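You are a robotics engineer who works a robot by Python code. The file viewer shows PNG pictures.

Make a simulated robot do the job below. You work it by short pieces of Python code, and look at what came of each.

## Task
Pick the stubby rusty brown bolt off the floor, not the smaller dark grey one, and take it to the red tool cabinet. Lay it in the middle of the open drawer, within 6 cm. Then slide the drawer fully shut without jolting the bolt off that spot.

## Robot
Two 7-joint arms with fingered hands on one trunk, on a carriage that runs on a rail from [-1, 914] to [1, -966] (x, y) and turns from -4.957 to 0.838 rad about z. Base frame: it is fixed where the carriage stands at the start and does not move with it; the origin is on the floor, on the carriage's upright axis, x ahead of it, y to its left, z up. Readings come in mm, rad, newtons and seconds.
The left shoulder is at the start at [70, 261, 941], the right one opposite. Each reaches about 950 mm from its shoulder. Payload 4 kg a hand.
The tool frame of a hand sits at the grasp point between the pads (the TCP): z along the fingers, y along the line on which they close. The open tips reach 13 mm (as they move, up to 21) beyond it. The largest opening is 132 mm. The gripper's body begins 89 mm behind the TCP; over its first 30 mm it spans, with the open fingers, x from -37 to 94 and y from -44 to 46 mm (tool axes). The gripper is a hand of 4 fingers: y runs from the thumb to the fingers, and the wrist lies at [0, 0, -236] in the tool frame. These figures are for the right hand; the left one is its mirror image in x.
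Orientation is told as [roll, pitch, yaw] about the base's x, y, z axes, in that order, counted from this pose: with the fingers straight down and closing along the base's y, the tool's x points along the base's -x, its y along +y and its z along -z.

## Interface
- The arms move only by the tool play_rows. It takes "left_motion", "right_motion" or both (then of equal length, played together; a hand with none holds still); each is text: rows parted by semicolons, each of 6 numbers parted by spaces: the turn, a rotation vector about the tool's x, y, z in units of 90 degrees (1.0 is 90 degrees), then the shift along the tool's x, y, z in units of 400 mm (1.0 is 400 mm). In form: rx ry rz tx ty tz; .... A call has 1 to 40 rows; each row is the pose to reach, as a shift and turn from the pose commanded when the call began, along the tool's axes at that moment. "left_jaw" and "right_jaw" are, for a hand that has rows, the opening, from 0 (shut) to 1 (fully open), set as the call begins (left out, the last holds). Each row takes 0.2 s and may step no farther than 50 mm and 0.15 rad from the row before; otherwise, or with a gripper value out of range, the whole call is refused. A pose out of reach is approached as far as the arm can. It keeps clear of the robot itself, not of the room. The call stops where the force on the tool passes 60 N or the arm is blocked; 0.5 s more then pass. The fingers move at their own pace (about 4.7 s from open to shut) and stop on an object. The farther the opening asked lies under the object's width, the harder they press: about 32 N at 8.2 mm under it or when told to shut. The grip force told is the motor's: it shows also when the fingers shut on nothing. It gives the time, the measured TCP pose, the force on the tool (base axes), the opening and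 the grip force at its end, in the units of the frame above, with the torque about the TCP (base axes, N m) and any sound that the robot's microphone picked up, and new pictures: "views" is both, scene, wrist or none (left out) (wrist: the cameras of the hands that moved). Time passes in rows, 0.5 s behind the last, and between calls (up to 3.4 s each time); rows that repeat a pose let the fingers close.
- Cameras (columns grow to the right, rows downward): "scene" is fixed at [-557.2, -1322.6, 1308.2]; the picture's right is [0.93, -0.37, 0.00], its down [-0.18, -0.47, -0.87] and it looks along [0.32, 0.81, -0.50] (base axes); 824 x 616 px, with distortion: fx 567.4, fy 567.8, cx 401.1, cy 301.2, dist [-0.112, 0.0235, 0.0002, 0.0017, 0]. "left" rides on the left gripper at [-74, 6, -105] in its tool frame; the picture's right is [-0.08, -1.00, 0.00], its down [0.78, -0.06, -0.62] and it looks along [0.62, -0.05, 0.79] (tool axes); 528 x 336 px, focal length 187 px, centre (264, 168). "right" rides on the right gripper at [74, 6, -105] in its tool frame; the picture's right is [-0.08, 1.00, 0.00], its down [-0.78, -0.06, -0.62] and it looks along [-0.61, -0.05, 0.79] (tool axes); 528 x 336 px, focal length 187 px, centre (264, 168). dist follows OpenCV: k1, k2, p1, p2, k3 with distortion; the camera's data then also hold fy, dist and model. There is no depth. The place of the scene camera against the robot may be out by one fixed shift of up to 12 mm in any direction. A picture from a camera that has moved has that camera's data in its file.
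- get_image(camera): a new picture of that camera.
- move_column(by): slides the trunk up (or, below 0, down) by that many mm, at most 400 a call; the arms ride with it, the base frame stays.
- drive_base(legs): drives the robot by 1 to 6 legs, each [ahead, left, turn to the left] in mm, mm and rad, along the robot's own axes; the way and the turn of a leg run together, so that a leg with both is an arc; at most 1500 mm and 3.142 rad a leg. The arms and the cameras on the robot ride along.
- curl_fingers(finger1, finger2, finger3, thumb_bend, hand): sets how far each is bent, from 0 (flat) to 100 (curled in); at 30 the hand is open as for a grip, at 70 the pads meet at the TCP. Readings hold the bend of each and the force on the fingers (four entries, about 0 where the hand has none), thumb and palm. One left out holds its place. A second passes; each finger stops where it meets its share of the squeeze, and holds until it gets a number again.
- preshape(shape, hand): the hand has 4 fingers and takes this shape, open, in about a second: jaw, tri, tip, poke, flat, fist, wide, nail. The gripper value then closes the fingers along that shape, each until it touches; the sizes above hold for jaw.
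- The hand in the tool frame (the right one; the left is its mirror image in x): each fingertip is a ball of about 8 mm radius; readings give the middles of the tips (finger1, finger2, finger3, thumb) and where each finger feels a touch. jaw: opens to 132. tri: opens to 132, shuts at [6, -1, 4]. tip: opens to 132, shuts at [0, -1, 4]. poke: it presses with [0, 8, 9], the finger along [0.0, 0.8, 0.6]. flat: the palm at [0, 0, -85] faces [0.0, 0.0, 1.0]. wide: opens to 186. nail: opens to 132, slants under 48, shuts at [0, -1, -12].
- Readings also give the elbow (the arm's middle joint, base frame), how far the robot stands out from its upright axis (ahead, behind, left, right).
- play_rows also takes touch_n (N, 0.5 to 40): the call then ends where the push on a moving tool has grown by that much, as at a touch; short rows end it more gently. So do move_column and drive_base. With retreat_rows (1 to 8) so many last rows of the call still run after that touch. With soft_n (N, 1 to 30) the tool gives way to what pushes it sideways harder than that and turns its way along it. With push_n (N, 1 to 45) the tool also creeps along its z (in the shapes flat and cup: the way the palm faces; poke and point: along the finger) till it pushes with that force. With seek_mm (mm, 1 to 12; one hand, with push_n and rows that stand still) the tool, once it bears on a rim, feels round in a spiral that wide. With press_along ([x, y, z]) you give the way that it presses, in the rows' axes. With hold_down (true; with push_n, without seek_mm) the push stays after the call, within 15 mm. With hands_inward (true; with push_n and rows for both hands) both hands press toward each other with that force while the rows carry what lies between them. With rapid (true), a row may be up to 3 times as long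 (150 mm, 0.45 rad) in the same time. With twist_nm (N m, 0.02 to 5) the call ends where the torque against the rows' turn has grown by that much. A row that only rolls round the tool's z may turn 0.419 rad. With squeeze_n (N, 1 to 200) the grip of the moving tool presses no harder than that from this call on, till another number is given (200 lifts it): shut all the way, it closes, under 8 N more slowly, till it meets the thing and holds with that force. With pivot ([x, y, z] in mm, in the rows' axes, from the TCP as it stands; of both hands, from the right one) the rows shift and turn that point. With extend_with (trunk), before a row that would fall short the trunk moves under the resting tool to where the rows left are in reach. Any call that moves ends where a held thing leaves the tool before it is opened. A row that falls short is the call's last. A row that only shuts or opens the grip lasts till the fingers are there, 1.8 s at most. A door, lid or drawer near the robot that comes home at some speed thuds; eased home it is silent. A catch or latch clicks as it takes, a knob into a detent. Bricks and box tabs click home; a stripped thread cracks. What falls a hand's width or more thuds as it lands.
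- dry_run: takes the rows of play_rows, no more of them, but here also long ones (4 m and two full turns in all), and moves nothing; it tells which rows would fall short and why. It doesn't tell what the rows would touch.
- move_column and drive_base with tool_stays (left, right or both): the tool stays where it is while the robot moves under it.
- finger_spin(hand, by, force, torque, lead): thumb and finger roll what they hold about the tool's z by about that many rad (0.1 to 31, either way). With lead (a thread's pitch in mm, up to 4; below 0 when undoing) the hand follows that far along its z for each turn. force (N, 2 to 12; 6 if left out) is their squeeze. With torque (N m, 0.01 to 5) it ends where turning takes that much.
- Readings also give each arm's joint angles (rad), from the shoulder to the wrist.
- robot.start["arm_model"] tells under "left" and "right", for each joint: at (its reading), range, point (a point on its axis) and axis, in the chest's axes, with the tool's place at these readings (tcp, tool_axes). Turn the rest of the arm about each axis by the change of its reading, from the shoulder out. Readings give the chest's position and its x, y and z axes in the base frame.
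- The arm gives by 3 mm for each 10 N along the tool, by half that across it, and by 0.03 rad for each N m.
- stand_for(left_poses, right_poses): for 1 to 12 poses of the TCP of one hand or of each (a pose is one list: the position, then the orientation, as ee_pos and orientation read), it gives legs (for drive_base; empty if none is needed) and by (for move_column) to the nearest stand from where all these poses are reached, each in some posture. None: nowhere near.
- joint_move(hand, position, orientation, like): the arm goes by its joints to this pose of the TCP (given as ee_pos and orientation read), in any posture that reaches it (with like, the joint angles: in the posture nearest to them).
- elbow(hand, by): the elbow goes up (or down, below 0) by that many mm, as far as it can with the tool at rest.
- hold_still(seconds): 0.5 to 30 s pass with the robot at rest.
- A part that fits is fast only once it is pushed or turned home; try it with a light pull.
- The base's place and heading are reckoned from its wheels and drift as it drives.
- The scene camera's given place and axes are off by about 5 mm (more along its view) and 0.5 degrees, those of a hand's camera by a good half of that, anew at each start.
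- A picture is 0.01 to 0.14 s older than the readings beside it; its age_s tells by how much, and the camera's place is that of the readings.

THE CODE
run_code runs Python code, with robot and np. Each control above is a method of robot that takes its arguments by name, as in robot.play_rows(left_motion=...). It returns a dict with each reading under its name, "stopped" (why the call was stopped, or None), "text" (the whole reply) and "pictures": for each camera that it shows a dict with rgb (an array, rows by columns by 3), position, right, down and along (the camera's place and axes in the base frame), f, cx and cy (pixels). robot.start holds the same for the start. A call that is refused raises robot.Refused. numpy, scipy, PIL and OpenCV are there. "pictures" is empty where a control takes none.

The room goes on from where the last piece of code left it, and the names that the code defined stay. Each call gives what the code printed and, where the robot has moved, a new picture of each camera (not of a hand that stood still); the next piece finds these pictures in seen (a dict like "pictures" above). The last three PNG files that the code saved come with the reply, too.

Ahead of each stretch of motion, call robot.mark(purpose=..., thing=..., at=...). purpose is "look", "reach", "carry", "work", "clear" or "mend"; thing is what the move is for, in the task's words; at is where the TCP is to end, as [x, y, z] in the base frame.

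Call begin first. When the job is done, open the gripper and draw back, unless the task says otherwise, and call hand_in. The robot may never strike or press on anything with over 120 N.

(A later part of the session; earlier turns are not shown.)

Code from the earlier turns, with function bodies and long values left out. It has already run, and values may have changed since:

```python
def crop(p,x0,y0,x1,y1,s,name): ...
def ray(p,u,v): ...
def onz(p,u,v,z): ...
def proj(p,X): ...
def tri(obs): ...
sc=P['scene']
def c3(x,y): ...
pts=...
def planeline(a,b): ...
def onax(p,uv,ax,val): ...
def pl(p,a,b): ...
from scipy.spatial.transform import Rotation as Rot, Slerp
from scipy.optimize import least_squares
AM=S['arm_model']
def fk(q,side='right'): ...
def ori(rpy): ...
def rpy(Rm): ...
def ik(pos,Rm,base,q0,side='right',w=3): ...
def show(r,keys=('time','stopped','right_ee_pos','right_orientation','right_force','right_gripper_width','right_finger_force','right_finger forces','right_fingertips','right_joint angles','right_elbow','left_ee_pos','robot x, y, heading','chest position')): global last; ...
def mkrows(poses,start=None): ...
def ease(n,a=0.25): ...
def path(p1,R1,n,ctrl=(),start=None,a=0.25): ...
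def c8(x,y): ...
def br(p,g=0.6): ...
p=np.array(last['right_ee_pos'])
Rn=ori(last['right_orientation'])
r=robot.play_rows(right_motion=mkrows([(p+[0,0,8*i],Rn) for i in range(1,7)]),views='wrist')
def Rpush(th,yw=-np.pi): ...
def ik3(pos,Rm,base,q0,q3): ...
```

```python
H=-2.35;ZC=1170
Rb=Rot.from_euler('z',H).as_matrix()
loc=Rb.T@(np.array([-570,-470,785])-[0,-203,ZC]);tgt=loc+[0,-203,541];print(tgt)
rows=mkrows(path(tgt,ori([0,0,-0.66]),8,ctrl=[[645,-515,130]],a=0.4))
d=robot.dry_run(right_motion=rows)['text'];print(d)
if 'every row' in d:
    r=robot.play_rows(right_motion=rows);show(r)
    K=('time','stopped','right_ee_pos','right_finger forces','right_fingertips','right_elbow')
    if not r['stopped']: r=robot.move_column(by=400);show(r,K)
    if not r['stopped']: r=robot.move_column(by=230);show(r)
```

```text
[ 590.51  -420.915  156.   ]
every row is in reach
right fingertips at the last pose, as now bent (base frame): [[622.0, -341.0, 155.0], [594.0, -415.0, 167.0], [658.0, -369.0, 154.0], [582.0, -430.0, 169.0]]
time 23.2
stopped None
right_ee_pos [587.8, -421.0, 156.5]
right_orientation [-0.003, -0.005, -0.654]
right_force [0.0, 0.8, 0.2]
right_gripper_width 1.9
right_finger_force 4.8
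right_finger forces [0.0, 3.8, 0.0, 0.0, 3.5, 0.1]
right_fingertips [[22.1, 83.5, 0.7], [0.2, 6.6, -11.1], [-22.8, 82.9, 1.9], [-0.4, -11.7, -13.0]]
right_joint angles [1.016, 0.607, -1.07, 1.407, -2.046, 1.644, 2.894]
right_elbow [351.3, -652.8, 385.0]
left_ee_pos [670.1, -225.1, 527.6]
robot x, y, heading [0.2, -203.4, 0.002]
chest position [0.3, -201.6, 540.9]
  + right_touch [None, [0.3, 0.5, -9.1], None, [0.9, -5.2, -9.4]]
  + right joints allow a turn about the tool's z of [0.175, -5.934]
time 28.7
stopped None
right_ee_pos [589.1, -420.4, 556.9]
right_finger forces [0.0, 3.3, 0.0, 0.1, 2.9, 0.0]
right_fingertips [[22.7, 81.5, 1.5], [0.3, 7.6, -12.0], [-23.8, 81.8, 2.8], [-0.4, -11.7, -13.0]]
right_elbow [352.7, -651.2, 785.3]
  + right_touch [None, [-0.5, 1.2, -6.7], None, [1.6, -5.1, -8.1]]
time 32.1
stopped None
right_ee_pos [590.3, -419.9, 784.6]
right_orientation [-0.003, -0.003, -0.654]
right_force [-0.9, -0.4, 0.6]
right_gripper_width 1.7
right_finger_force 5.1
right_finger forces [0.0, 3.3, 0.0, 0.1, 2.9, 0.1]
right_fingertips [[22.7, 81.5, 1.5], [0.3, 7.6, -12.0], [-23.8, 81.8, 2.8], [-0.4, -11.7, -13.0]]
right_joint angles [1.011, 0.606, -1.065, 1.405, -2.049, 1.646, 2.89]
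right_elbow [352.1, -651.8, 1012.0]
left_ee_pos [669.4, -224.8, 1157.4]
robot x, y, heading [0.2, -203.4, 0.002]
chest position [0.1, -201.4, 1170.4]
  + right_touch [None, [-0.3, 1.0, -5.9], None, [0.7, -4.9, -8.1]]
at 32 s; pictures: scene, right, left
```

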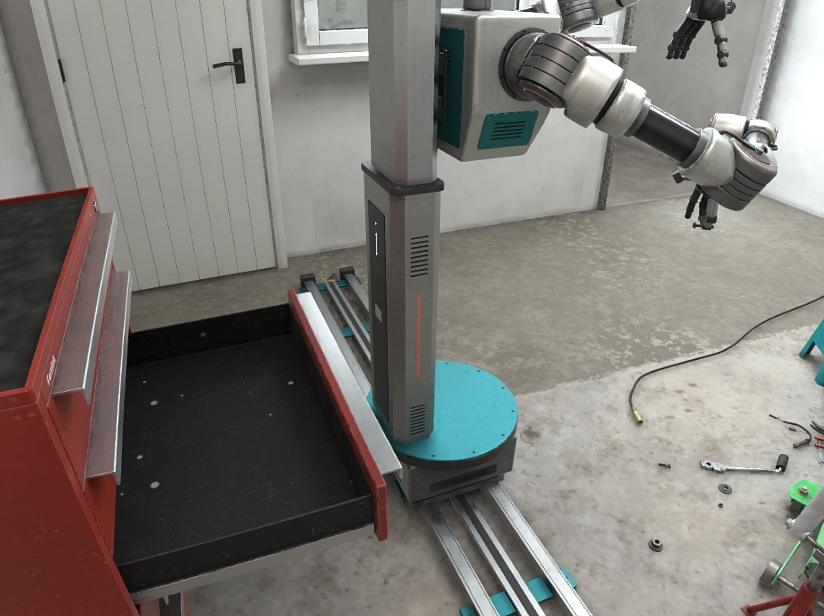

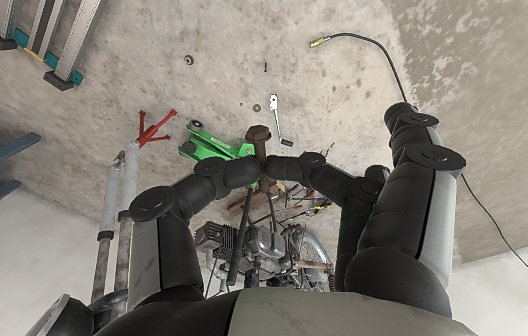

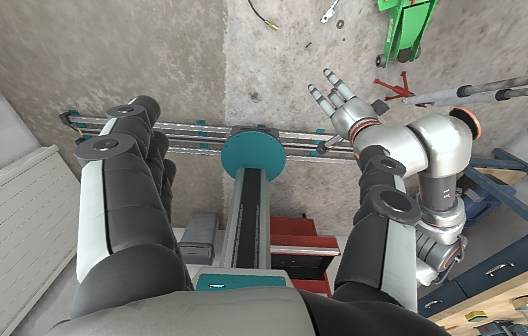

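```python
P4=dict(seen)
crop(br(P4['right']),204,80,384,220,6,'a.png')
crop(br(P4['right']),0,176,240,336,4,'b.png')
crop(br(P4['left'],.8),260,200,360,300,10,'c.png')
print(onz(P4['right'],90,310,900),onz(P4['right'],70,310,900))
```

```text
[ 524.115 -319.08   900.   ] [ 526.595 -316.223  900.   ]
at 32 s; pictures: a.png, b.png, c.png
```

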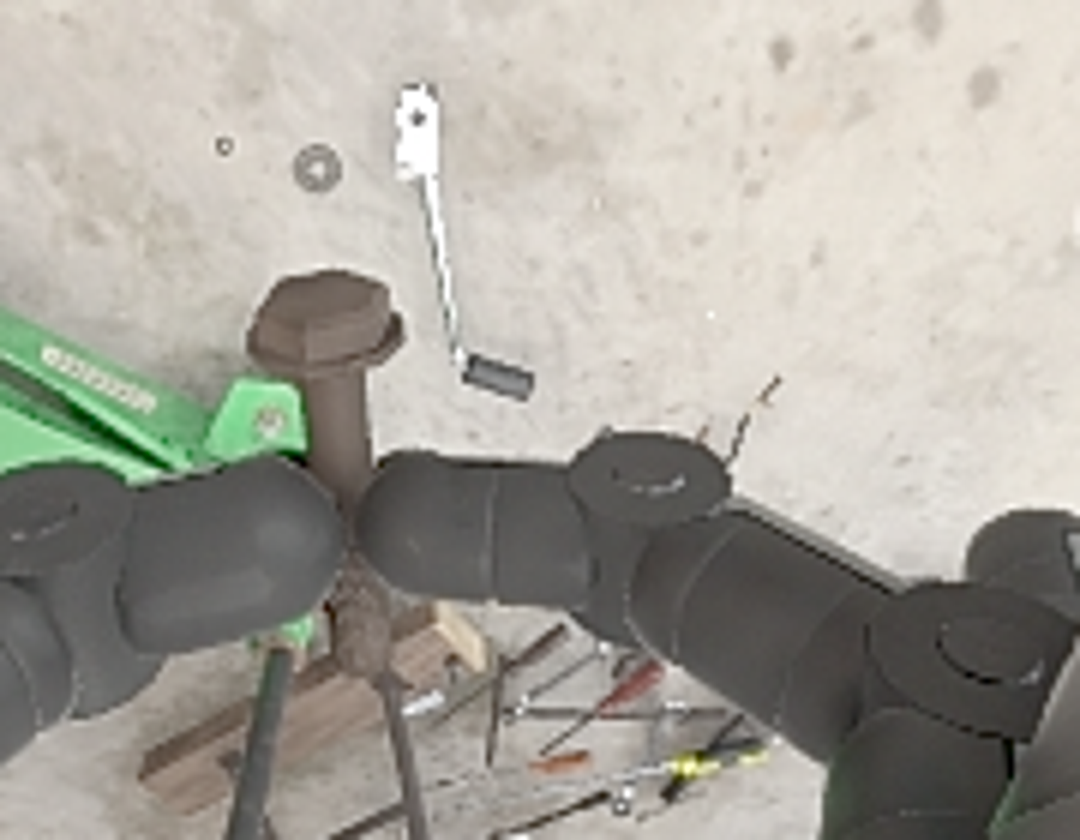

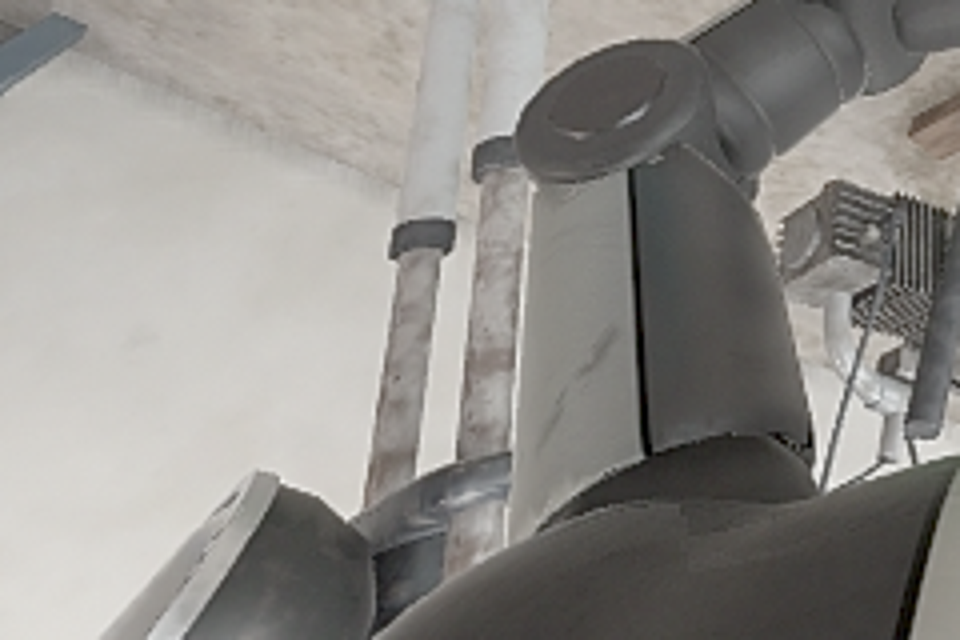

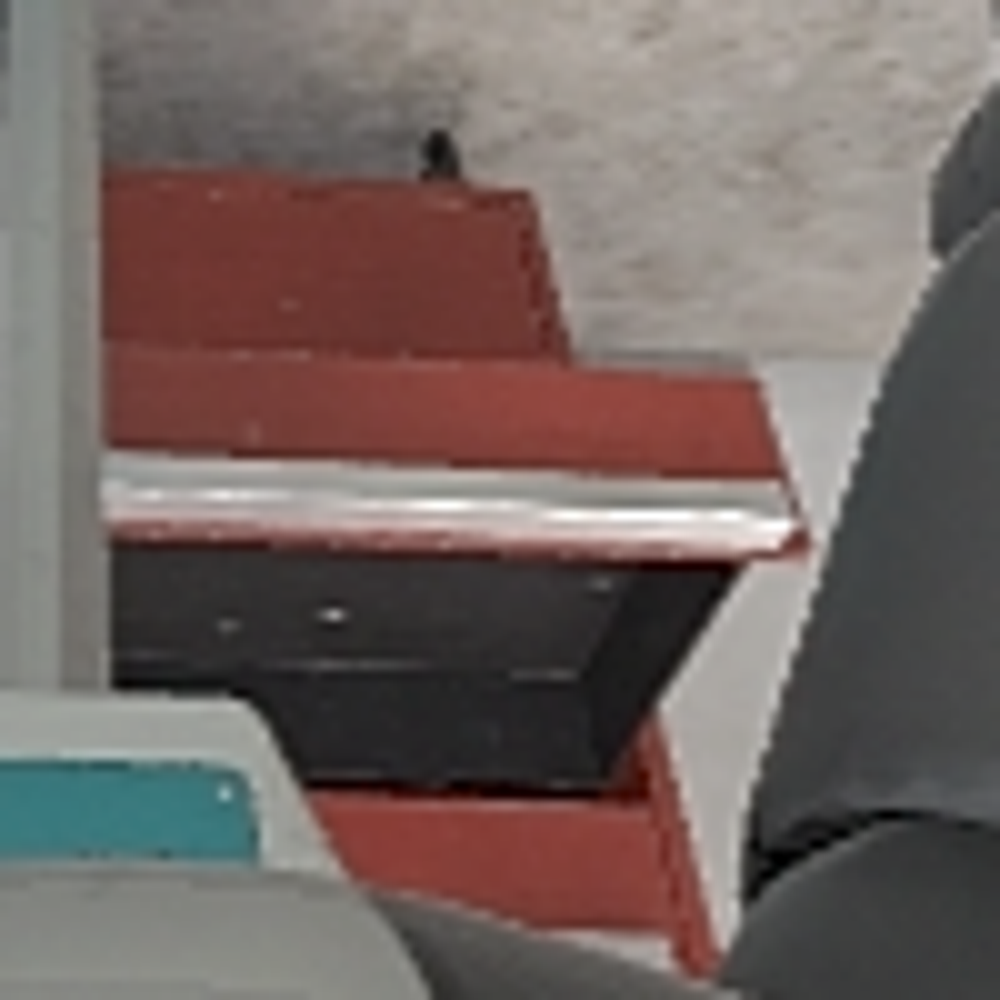

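```python
r=robot.drive_base(legs=[[0,0,H]]);show(r)
```

```text
time 37.9
stopped None
right_ee_pos [-567.9, -473.0, 786.0]
right_orientation [-0.004, -0.003, -2.994]
right_force [0.1, 0.3, -0.3]
right_gripper_width 2.0
right_finger_force 4.4
right_finger forces [0.0, 3.2, 0.0, 0.0, 3.0, 0.0]
right_fingertips [[22.7, 81.5, 1.5], [0.0, 7.1, -11.1], [-23.8, 81.8, 2.8], [-0.4, -11.7, -13.0]]
right_joint angles [1.012, 0.606, -1.063, 1.403, -2.049, 1.648, 2.889]
right_elbow [-568.4, -140.1, 1013.2]
left_ee_pos [-482.0, -666.4, 1156.8]
robot x, y, heading [-1.5, -202.4, -2.34]
chest position [0.1, -201.0, 1169.9]
  + right_touch [None, [0.2, 1.1, -6.5], None, [0.2, -3.5, -7.4]]
at 38 s; pictures: scene, right, left
```

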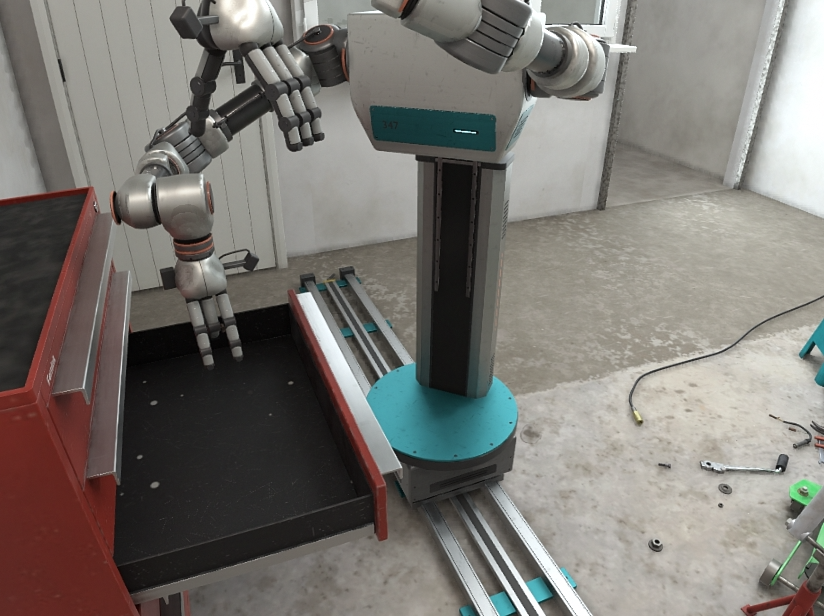

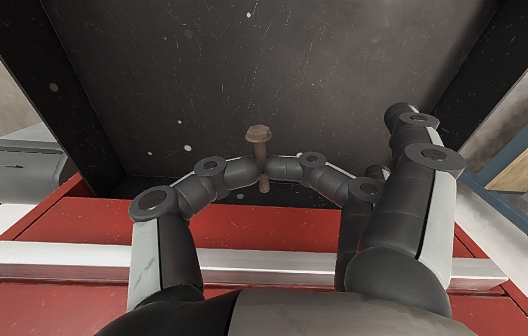

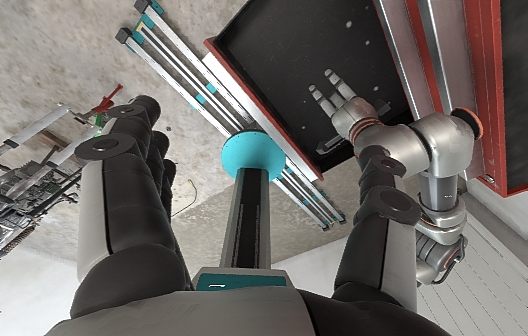

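```python
P5=dict(seen);s5,r5,l5=P5['scene'],P5['right'],P5['left']
def cen(p,u,v,w=4):
    g_=p['rgb'].astype(float).mean(2);u,v=int(round(u)),int(round(v));a=g_[v-w:v+w+1,u-w:u+w+1];a=np.clip(a-(a.max()+np.median(a))/2,0,None)
    yy,xx=np.mgrid[-w:w+1,-w:w+1];return u+(a*xx).sum()/a.sum(),v+(a*yy).sum()/a.sum()
for a,b in [((153.5,402.5),(187,148)),((144,381.5),(149,152)),((181.5,395),(180,122)),((270,414),(249,15)),((202.5,334),(54,87))]:
    X,e=tri([(s5,*cen(s5,*a,5)),(r5,*cen(r5,*b,6))]);print(X,e,proj(l5,X))
crop(br(r5),0,0,528,336,2,'a.png')
crop(br(l5,.8),190,0,440,200,5,'b.png')
```

```text
[-708.215 -324.532  564.198] [0.7, 0.7] [373.575  90.497]
[-727.482 -242.218  563.485] [0.2, 0.2] [386.503 104.696]
[-651.107 -320.058  564.394] [0.9, 0.9] [358.596 101.705]
[-487.817 -445.957  567.363] [1.0, 1.0] [302.869 103.809]
[-586.914 -169.086  604.636] [2.4, 2.4] [361.923 144.07 ]
at 38 s; pictures: a.png, b.png
```

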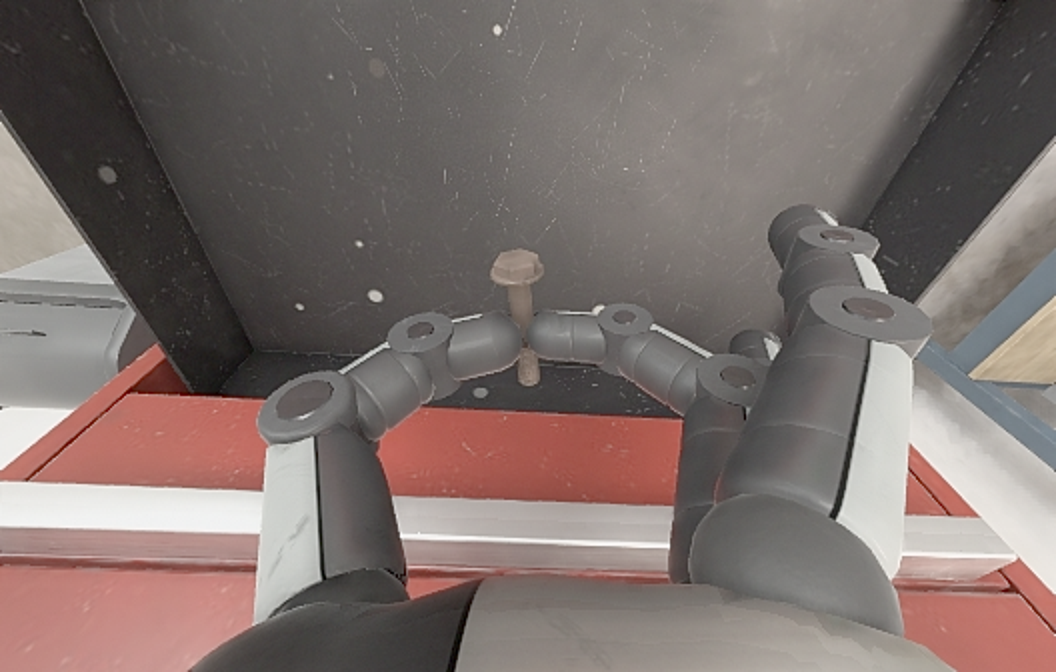

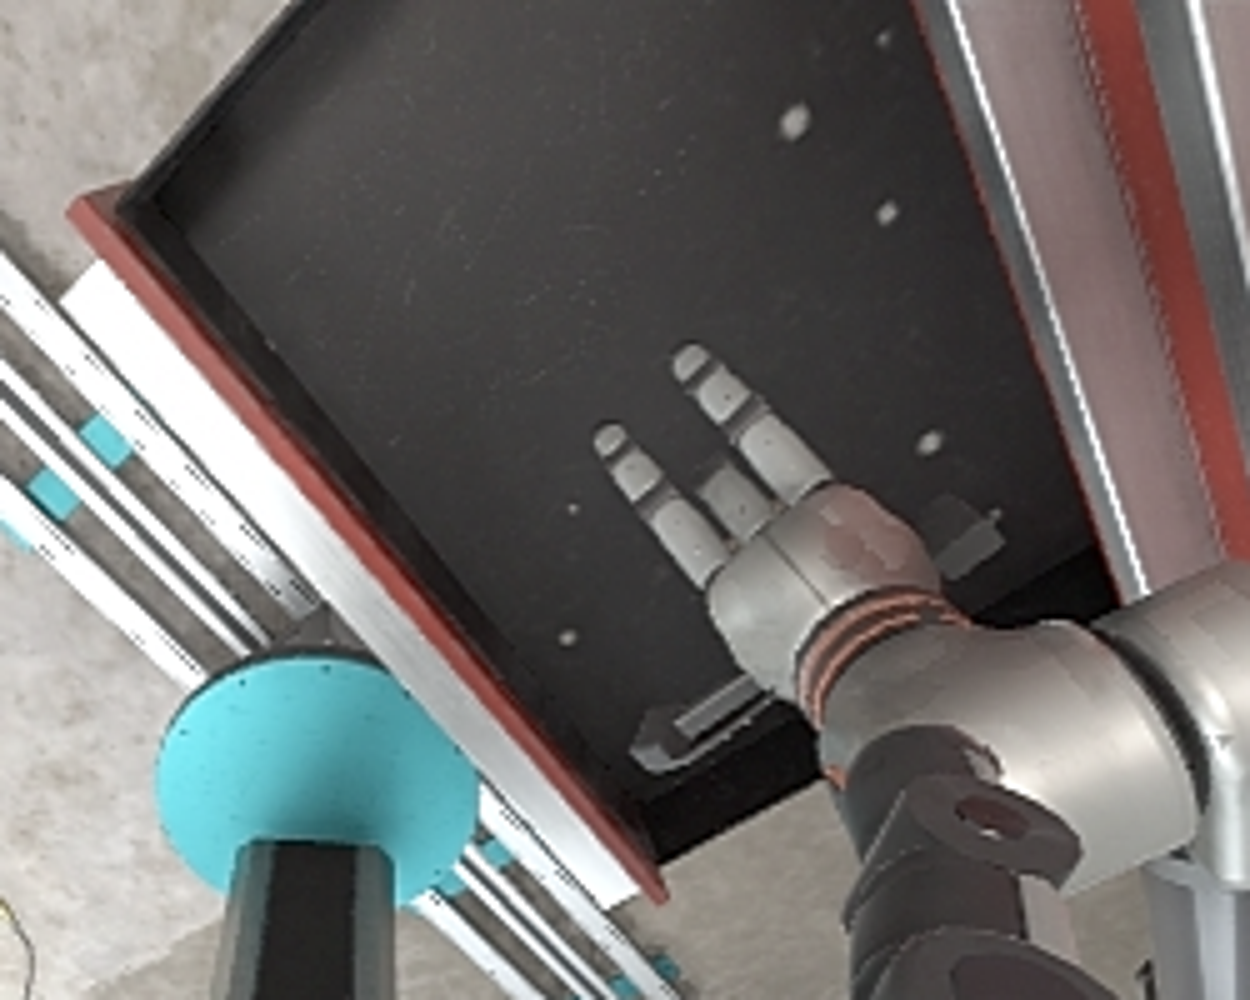

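```python
def c2(x,y): return (x/2-.5,y/2-.5)
def c5(x,y): return (190+x/5-.5,y/5-.5)
for uv in [(254,349),(355,356),(560,362),(93,0),(1003,0),(868,215)]: print('R floor',uv,onz(r5,*c2(*uv),565))
for uv in [(187,236),(646,805),(1092,545)]: print('L floor',uv,onz(l5,*c5(*uv),565))
for k in ['floor_far_front','floor_far_back','floor_near_front_vis']: print(k,onz(sc,*pts[k],565))
for k,uv in [('handle_near_out',(60,300)),('handle_far_out',(606,912)),('handle_near_in',(104,261)),('handle_far_in',(640,893)),('front_top_near_out',(66,212)),('front_top_far_out',(658,906))]:
    print(k,tri([(sc,*pts[k]),(l5,*c5(*uv))]))
print('upper handle near end',tri([(sc,*c3(350,935)),(r5,*c2(1016,556))]),tri([(sc,*c3(358,975)),(r5,*c2(978,519))]),tri([(sc,*c3(260,953)),(r5,*c2(972,577))]))
print('spots L',tri([(s5,*cen(s5,153.5,402.5)),(l5,*c5(930,441))]),tri([(s5,*cen(s5,154.5,484.5)),(l5,*c5(794,121))]))
p=np.array(last['right_ee_pos']);Rn=ori(last['right_orientation'])
for t in last['right_fingertips']: print(proj(s5,p+Rn@t),(proj(l5,p+Rn@t)+.5-[190,0])*5)
crop(br(s5),170,300,270,380,8,'a.png')
```

```text
R floor (254, 349) [-788.563 -173.382  565.   ]
R floor (355, 356) [-790.953 -286.431  565.   ]
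R floor (560, 362) [-782.928 -524.509  565.   ]
R floor (93, 0) [-490.051 -182.76   565.   ]
R floor (1003, 0) [-448.734 -772.397  565.   ]
R floor (868, 215) [-590.091 -773.996  565.   ]
L floor (187, 236) [-400.292 -749.784  565.   ]
L floor (646, 805) [-403.624 -176.676  565.   ]
L floor (1092, 545) [-784.804 -176.894  565.   ]
floor_far_front [-390.326 -172.181  565.   ]
floor_far_back [-765.191 -170.963  565.   ]
floor_near_front_vis [-390.49  -699.346  565.   ]
handle_near_out (array([-343.208, -769.256,  681.805]), [4.3, 4.3])
handle_far_out (array([-337.774, -182.359,  672.129]), [3.2, 3.2])
handle_near_in (array([-374.051, -766.31 ,  677.506]), [4.7, 4.7])
handle_far_in (array([-371.966, -188.283,  677.851]), [3.6, 3.6])
front_top_near_out (array([-377.147, -792.676,  682.178]), [4.5, 4.5])
front_top_far_out (array([-373.75 , -164.327,  676.467]), [5.8, 5.8])
upper handle near end (array([-705.134, -763.382,  800.879]), [2.2, 2.2]) (array([-707.396, -763.863,  778.815]), [2.6, 2.6]) (array([-738.75 , -764.18 ,  801.488]), [3.8, 3.8])
spots L (array([-710.181, -336.917,  575.318]), [3.6, 3.6]) (array([-712.431, -564.273,  574.72 ]), [3.0, 3.0])
[237.278 357.731] [603.877 451.995]
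[210.615 332.468] [739.788 528.347]
[208.596 366.935] [680.957 373.566]
[207.535 326.246] [763.228 553.862]
at 38 s; pictures: a.png
```

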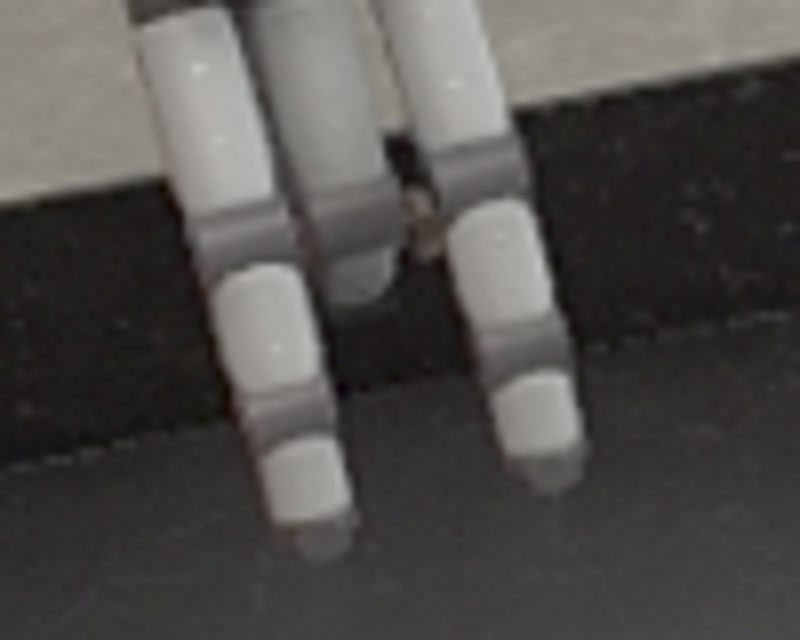

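```python
crop(br(s5,.8),90,130,270,310,5,'a.png');crop(br(l5,.8),400,90,500,200,8,'b.png')
hx,e=tri([(s5,114,207),(l5,471,119)]);print('housing end',hx,e)
q=np.array(last['right_joint angles']);C=np.array(last['chest position']);Rc=np.array(last['chest axes']).T
pp,RR,J=fk(q);print(Rc@pp+C,[ (Rc@j+C).round() for j in J])
def linkT(q,n,side='right'):
    m=AM[side];Rm=np.eye(3);t=np.zeros(3)
    for i in range(n):
        p=np.array(m['point'][i]);a=np.array(m['axis'][i]);a=a/np.linalg.norm(a)
        Ri=Rot.from_rotvec(a*(q[i]-m['at'][i])).as_matrix();t=t+Rm@(p-Ri@p);Rm=Rm@Ri
    return Rc@Rm,Rc@t+C
Rl,tl=linkT(q,5);hloc=Rl.T@(hx-tl)
base=(-201,-2.34,1170)
for x,th in [(-582,0),(-582,.1),(-575,.12),(-578,.18)]:
    Rp=Rot.from_euler('x',-0.14).as_matrix()@Rpush(th,-3.1)
    for q3 in (-0.9,-1.06,-1.3):
        out=[];qq=q
        for a,b in path([x,-471,572],Rp,4):
            qq,e,el,wr=ik3(a,b,base,qq,q3);Rl,tl=linkT(qq,5);out.append((Rl@hloc+tl).round())
        print(x,th,q3,qq.round(2),el.round(),wr.round(),out)
    print(robot.dry_run(right_motion=mkrows(path([x,-471,572],Rp,10)))['text'])
print('head',Rn.T@(tri([(s5,170+424/8-.5,300+222/8-.5),(r5,258.5,133)])[0]-p))
```

```text
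housing end [-668.045 -483.092 1036.022] [2.8, 2.8]
[-567.145 -472.217  785.415] [array([-184., -121., 1170.]), array([-236.,  -70., 1170.]), array([-336.,  -82., 1121.]), array([-568., -141., 1012.]), array([-607., -243., 1005.]), array([-566., -473., 1022.]), array([-566., -473.,  967.])]
-582 0 -0.9 [ 0.67  0.47 -0.9   1.01 -2.26  1.16  2.69] [-501. -133.  914.] [-582. -438.  806.] [array([-672., -470., 1000.]), array([-677., -453.,  924.]), array([-682., -433.,  846.]), array([-683., -421.,  806.])]
-582 0 -1.06 [ 0.74  0.5  -1.06  1.   -2.15  1.1   2.73] [-515. -136.  929.] [-582. -438.  806.] [array([-672., -476.,  999.]), array([-678., -458.,  923.]), array([-682., -438.,  845.]), array([-684., -426.,  805.])]
-582 0 -1.3 [ 0.85  0.52 -1.3   0.98 -1.99  1.01  2.78] [-532. -144.  953.] [-582. -438.  806.] [array([-671., -483.,  996.]), array([-677., -465.,  921.]), array([-683., -444.,  843.]), array([-685., -432.,  804.])]
every row is in reach
right fingertips at the last pose, as now bent (base frame): [[-555.0, -552.0, 583.0], [-581.0, -477.0, 584.0], [-601.0, -554.0, 582.0], [-582.0, -458.0, 584.0]]
-582 0.1 -0.9 [ 0.65  0.47 -0.9   1.1  -2.39  1.17  2.8 ] [-497. -127.  909.] [-558. -438.  805.] [array([-668., -471., 1002.]), array([-665., -456.,  929.]), array([-662., -440.,  855.]), array([-660., -431.,  817.])]
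-582 0.1 -1.06 [ 0.72  0.5  -1.06  1.09 -2.29  1.11  2.86] [-513. -131.  926.] [-558. -438.  805.] [array([-667., -477., 1001.]), array([-665., -462.,  928.]), array([-662., -446.,  854.]), array([-661., -437.,  816.])]
-582 0.1 -1.3 [ 0.84  0.53 -1.3   1.07 -2.15  1.02  2.93] [-531. -140.  952.] [-558. -438.  805.] [array([-667., -484.,  998.]), array([-665., -470.,  926.]), array([-662., -454.,  852.]), array([-661., -445.,  815.])]
every row is in reach
right fingertips at the last pose, as now bent (base frame): [[-555.0, -552.0, 580.0], [-580.0, -477.0, 584.0], [-601.0, -554.0, 584.0], [-581.0, -458.0, 584.0]]
-575 0.12 -0.9 [ 0.63  0.47 -0.9   1.14 -2.43  1.18  2.84] [-495. -124.  905.] [-547. -438.  804.] [array([-665., -471., 1002.]), array([-659., -457.,  930.]), array([-652., -443.,  857.]), array([-648., -435.,  819.])]
-575 0.12 -1.06 [ 0.71  0.51 -1.06  1.13 -2.34  1.12  2.9 ] [-511. -128.  923.] [-547. -438.  804.] [array([-665., -478., 1001.]), array([-659., -464.,  929.]), array([-652., -449.,  856.]), array([-649., -442.,  818.])]
-575 0.12 -1.3 [ 0.83  0.53 -1.3   1.11 -2.2   1.03  2.98] [-530. -139.  950.] [-547. -438.  804.] [array([-665., -485.,  998.]), array([-658., -472.,  927.]), array([-652., -458.,  854.]), array([-648., -450.,  817.])]
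every row is in reach
right fingertips at the last pose, as now bent (base frame): [[-548.0, -552.0, 580.0], [-573.0, -477.0, 584.0], [-594.0, -554.0, 585.0], [-573.0, -458.0, 584.0]]
-578 0.18 -0.9 [ 0.62  0.47 -0.9   1.18 -2.51  1.18  2.89] [-492. -122.  903.] [-536. -439.  802.] [array([-663., -472., 1003.]), array([-653., -459.,  933.]), array([-642., -446.,  861.]), array([-636., -440.,  824.])]
-578 0.18 -1.06 [ 0.7   0.5  -1.06  1.16 -2.42  1.13  2.96] [-509. -127.  921.] [-536. -439.  802.] [array([-663., -478., 1002.]), array([-653., -465.,  932.]), array([-642., -453.,  860.]), array([-636., -447.,  823.])]
-578 0.18 -1.3 [ 0.83  0.53 -1.3   1.14 -2.29  1.04  3.05] [-529. -139.  948.] [-536. -439.  802.] [array([-663., -485.,  999.]), array([-652., -474.,  930.]), array([-641., -462.,  859.]), array([-635., -457.,  822.])]
every row is in reach
right fingertips at the last pose, as now bent (base frame): [[-552.0, -553.0, 578.0], [-575.0, -477.0, 584.0], [-597.0, -554.0, 586.0], [-576.0, -458.0, 584.0]]
head [23.774 -1.367 -8.441]
at 38 s; pictures: scene, a.png, b.png
```

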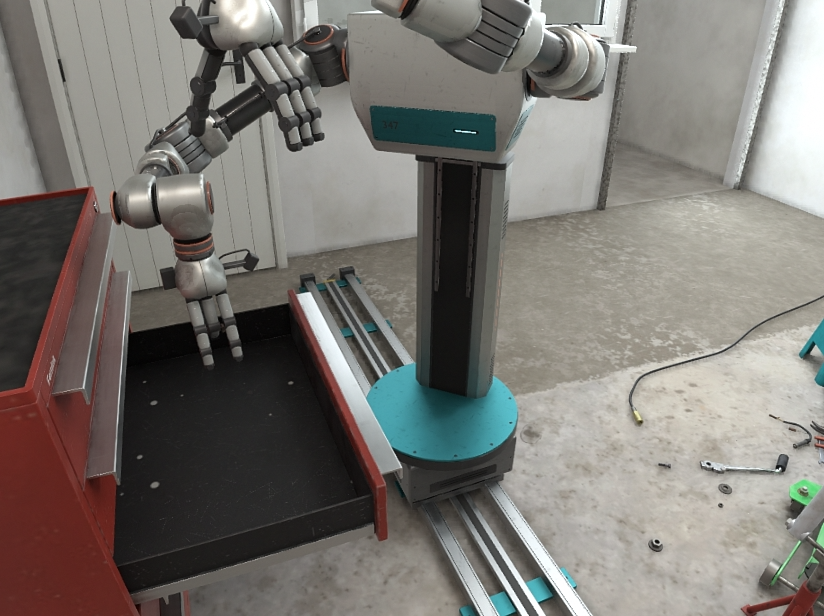

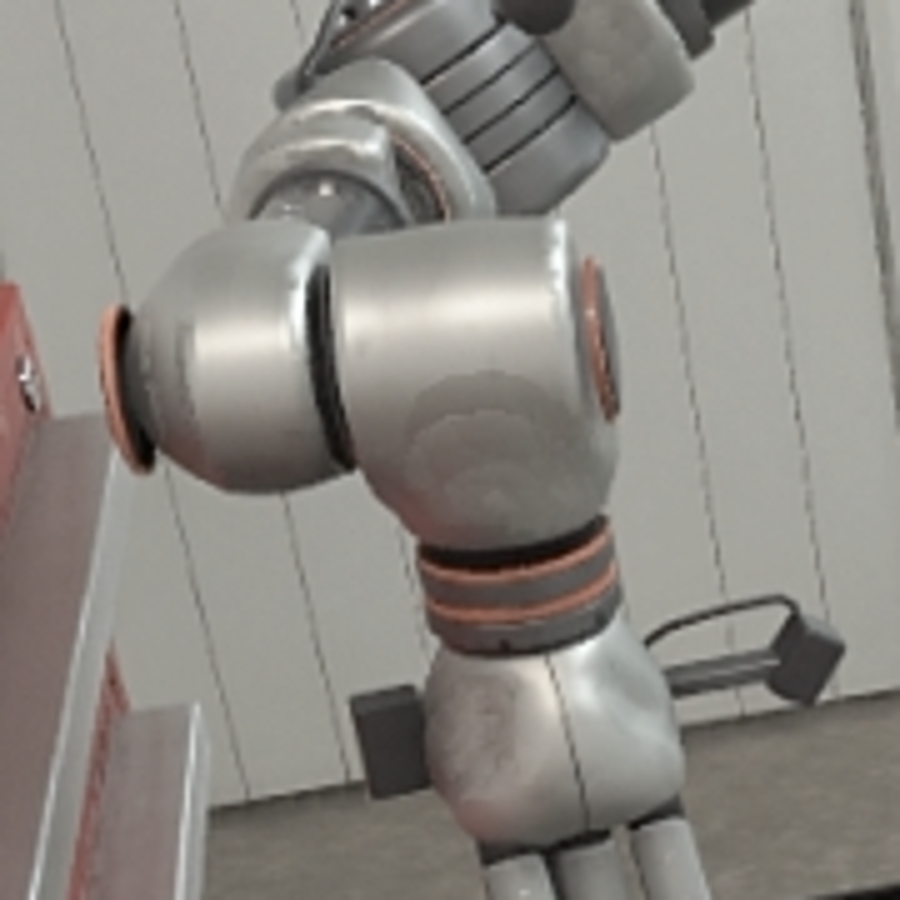

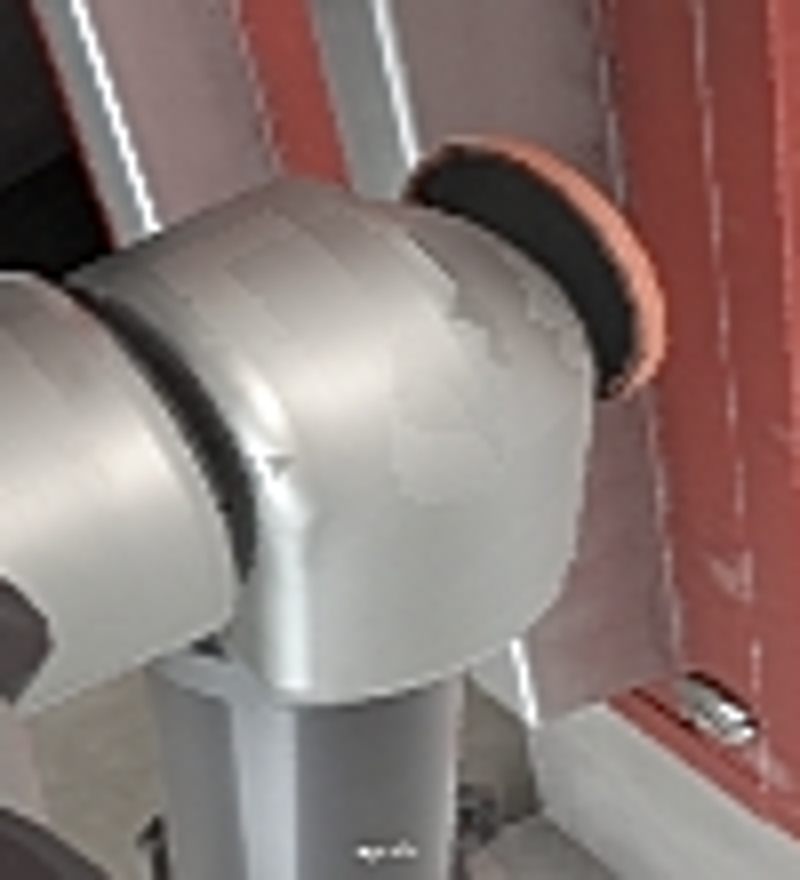

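```python
Rp=Rot.from_euler('x',-0.16).as_matrix()@Rpush(0.09,-3.08)
robot.mark(purpose='carry',thing='rusty brown bolt',at=[-579,-471,570])
a=np.array([-579,-471,594.])
r=robot.play_rows(right_motion=mkrows(path(a,Rp,11,ctrl=[[-566,-472,680]],a=0.35)),views='wrist');show(r)
W6=r['pictures']['right']
if not r['stopped'] and r['right_finger forces'][1]>1:
    r=robot.play_rows(right_motion=mkrows([(a-[0,0,2.2*i],Rp) for i in range(1,17)],start=(a,Rp)),touch_n=2,views='wrist');show(r)
crop(br(r['pictures']['right']),204,80,384,220,6,'a.png')
```

```text
time 40.4
stopped None
right_ee_pos [-576.1, -472.2, 594.4]
right_orientation [0.157, -0.1, -3.087]
right_force [0.5, 0.2, 0.0]
right_gripper_width 1.9
right_finger_force 4.9
right_finger forces [0.1, 3.4, 0.0, 0.1, 3.0, 0.0]
right_fingertips [[22.7, 81.5, 1.5], [0.0, 7.1, -11.1], [-23.8, 81.8, 2.8], [-0.2, -11.1, -12.7]]
right_joint angles [0.738, 0.552, -1.08, 1.178, -2.26, 1.126, 2.869]
right_elbow [-523.1, -121.6, 935.1]
left_ee_pos [-481.1, -668.1, 1157.7]
robot x, y, heading [-1.5, -202.3, -2.34]
chest position [0.3, -201.3, 1170.0]
  + right_touch [None, [0.2, 1.0, -5.7], None, [-0.5, -5.3, -7.8]]
  + right joints allow a turn about the tool's z of [0.175, -6.109]
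time 44.0
stopped stopped in row 16 (right hand): the force on the tool changed by as much as was asked; the commanded pose now lies on the row's line, as far along as the tool got
right_ee_pos [-577.3, -472.1, 566.0]
right_orientation [0.157, -0.098, -3.09]
right_force [0.6, -0.5, 1.1]
right_gripper_width 2.1
right_finger_force 4.8
right_finger forces [0.0, 4.7, 0.1, 0.1, 5.2, 0.1]
right_fingertips [[22.7, 81.5, 1.5], [0.0, 7.1, -11.1], [-23.8, 81.8, 2.8], [-0.1, -11.1, -12.6]]
right_joint angles [0.717, 0.511, -1.079, 1.079, -2.269, 1.063, 2.826]
right_elbow [-512.5, -130.4, 927.1]
left_ee_pos [-480.8, -668.2, 1157.7]
robot x, y, heading [-1.5, -202.4, -2.338]
chest position [0.5, -201.3, 1169.9]
  + right_touch [None, [-2.0, 2.6, -6.9], None, [-1.9, -5.6, -6.5]]
  + right joints allow a turn about the tool's z of [0.175, -5.934]
  + stopped in row 16 (right hand) the force on the tool changed by as much as was asked; the commanded pose now lies on the row's line, as far along as the tool got
at 44 s; pictures: scene, right, a.png
```

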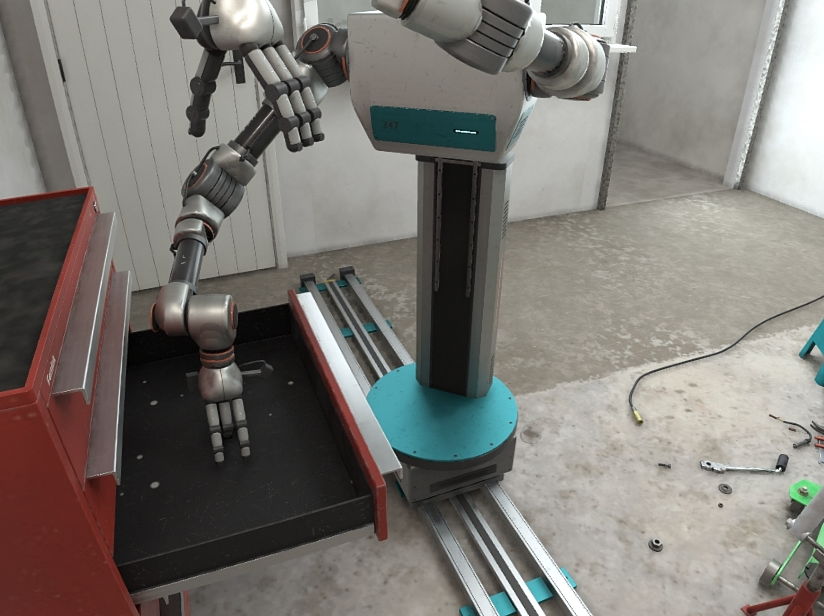

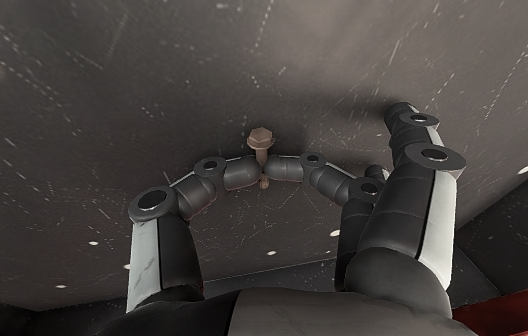

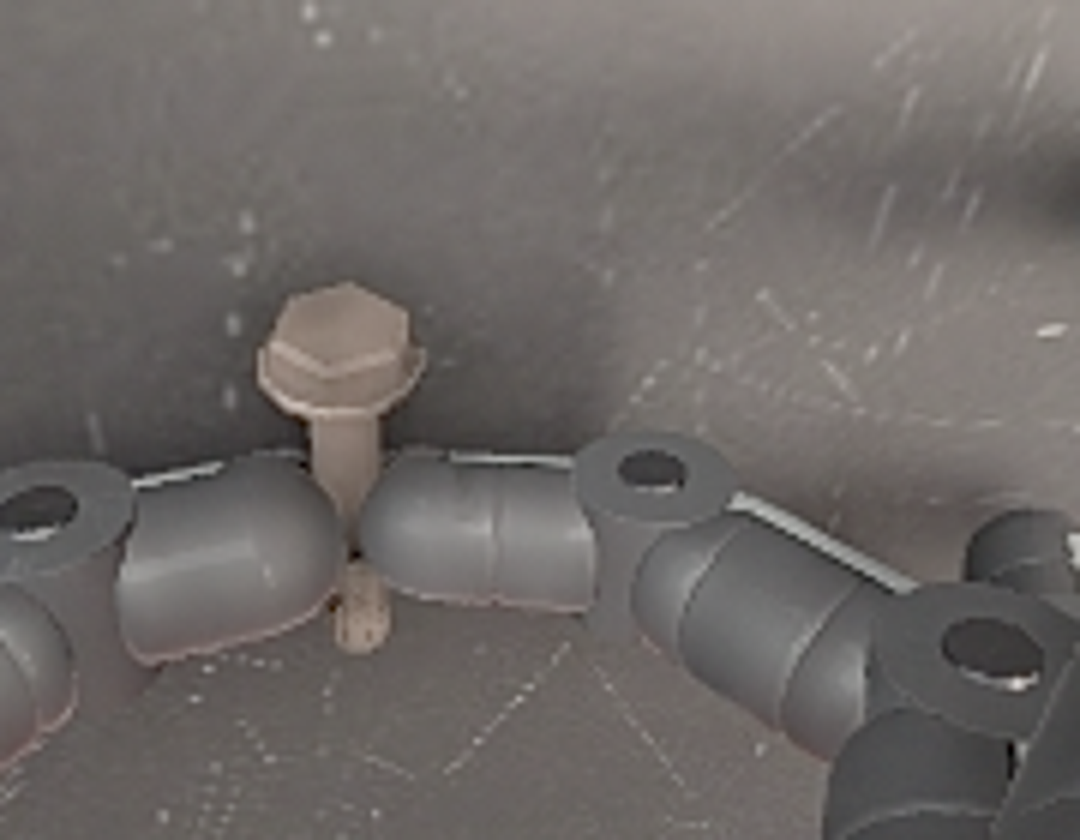

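```python
p=np.array(last['right_ee_pos']);Rn=ori(last['right_orientation'])
up=p+[18,0,85]
robot.mark(purpose='clear',thing='rusty brown bolt',at=[float(x) for x in up])
ps=[(p+[0,0,z],Rn) for z in (0.3,0.8,1.4,2,2.8,4)]
ps+=path(up,Rn,6,ctrl=[p+[0,0,50]],start=ps[-1],a=0.45)
r=robot.play_rows(right_motion=mkrows(ps),right_jaw=0.2,views='both');show(r)
W7=r['pictures']['right'];crop(br(W7),0,0,528,336,2,'a.png')
if not r['stopped'] and max(r['right_finger forces'])<0.4:
    r=robot.preshape(shape='poke',hand='right');show(r);print(r['right_bend'])
```

```text
time 47.9
stopped None
right_ee_pos [-561.0, -472.5, 649.6]
right_orientation [0.157, -0.099, -3.09]
right_force [0.8, -0.8, 0.7]
right_gripper_width 26.8
right_finger_force 0.1
right_finger forces [0.0, 0.1, 0.0, 0.0, 0.0, 0.0]
right_fingertips [[23.2, 103.0, -12.7], [0.2, 20.7, -10.7], [-23.1, 103.1, -13.0], [0.0, -24.1, -12.1]]
right_joint angles [0.77, 0.609, -1.065, 1.372, -2.26, 1.26, 2.969]
right_elbow [-538.0, -106.1, 951.0]
left_ee_pos [-481.1, -668.2, 1157.6]
robot x, y, heading [-1.5, -202.4, -2.34]
chest position [0.3, -201.4, 1169.9]
  + right joints allow a turn about the tool's z of [0.524, -6.109]
time 49.5
stopped None
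right_ee_pos [-560.9, -472.5, 649.4]
right_orientation [0.157, -0.099, -3.09]
right_force [-0.1, 0.7, 0.1]
right_gripper_width 0.0
right_finger_force 0.1
right_finger forces [0.0, 0.0, 0.0, 0.0, 0.0, 0.1]
right_fingertips [[23.1, 8.9, -30.1], [0.2, 13.2, -29.5], [-22.9, 9.4, -29.5], [0.1, 3.0, 0.8]]
right_joint angles [0.77, 0.607, -1.065, 1.372, -2.26, 1.26, 2.969]
right_elbow [-533.7, -106.6, 948.9]
left_ee_pos [-481.0, -668.1, 1157.7]
robot x, y, heading [-1.5, -202.4, -2.34]
chest position [0.3, -201.3, 1169.9]
[81.0, 78.0, 80.0, 91.0]
at 50 s; pictures: scene, right, a.png
```

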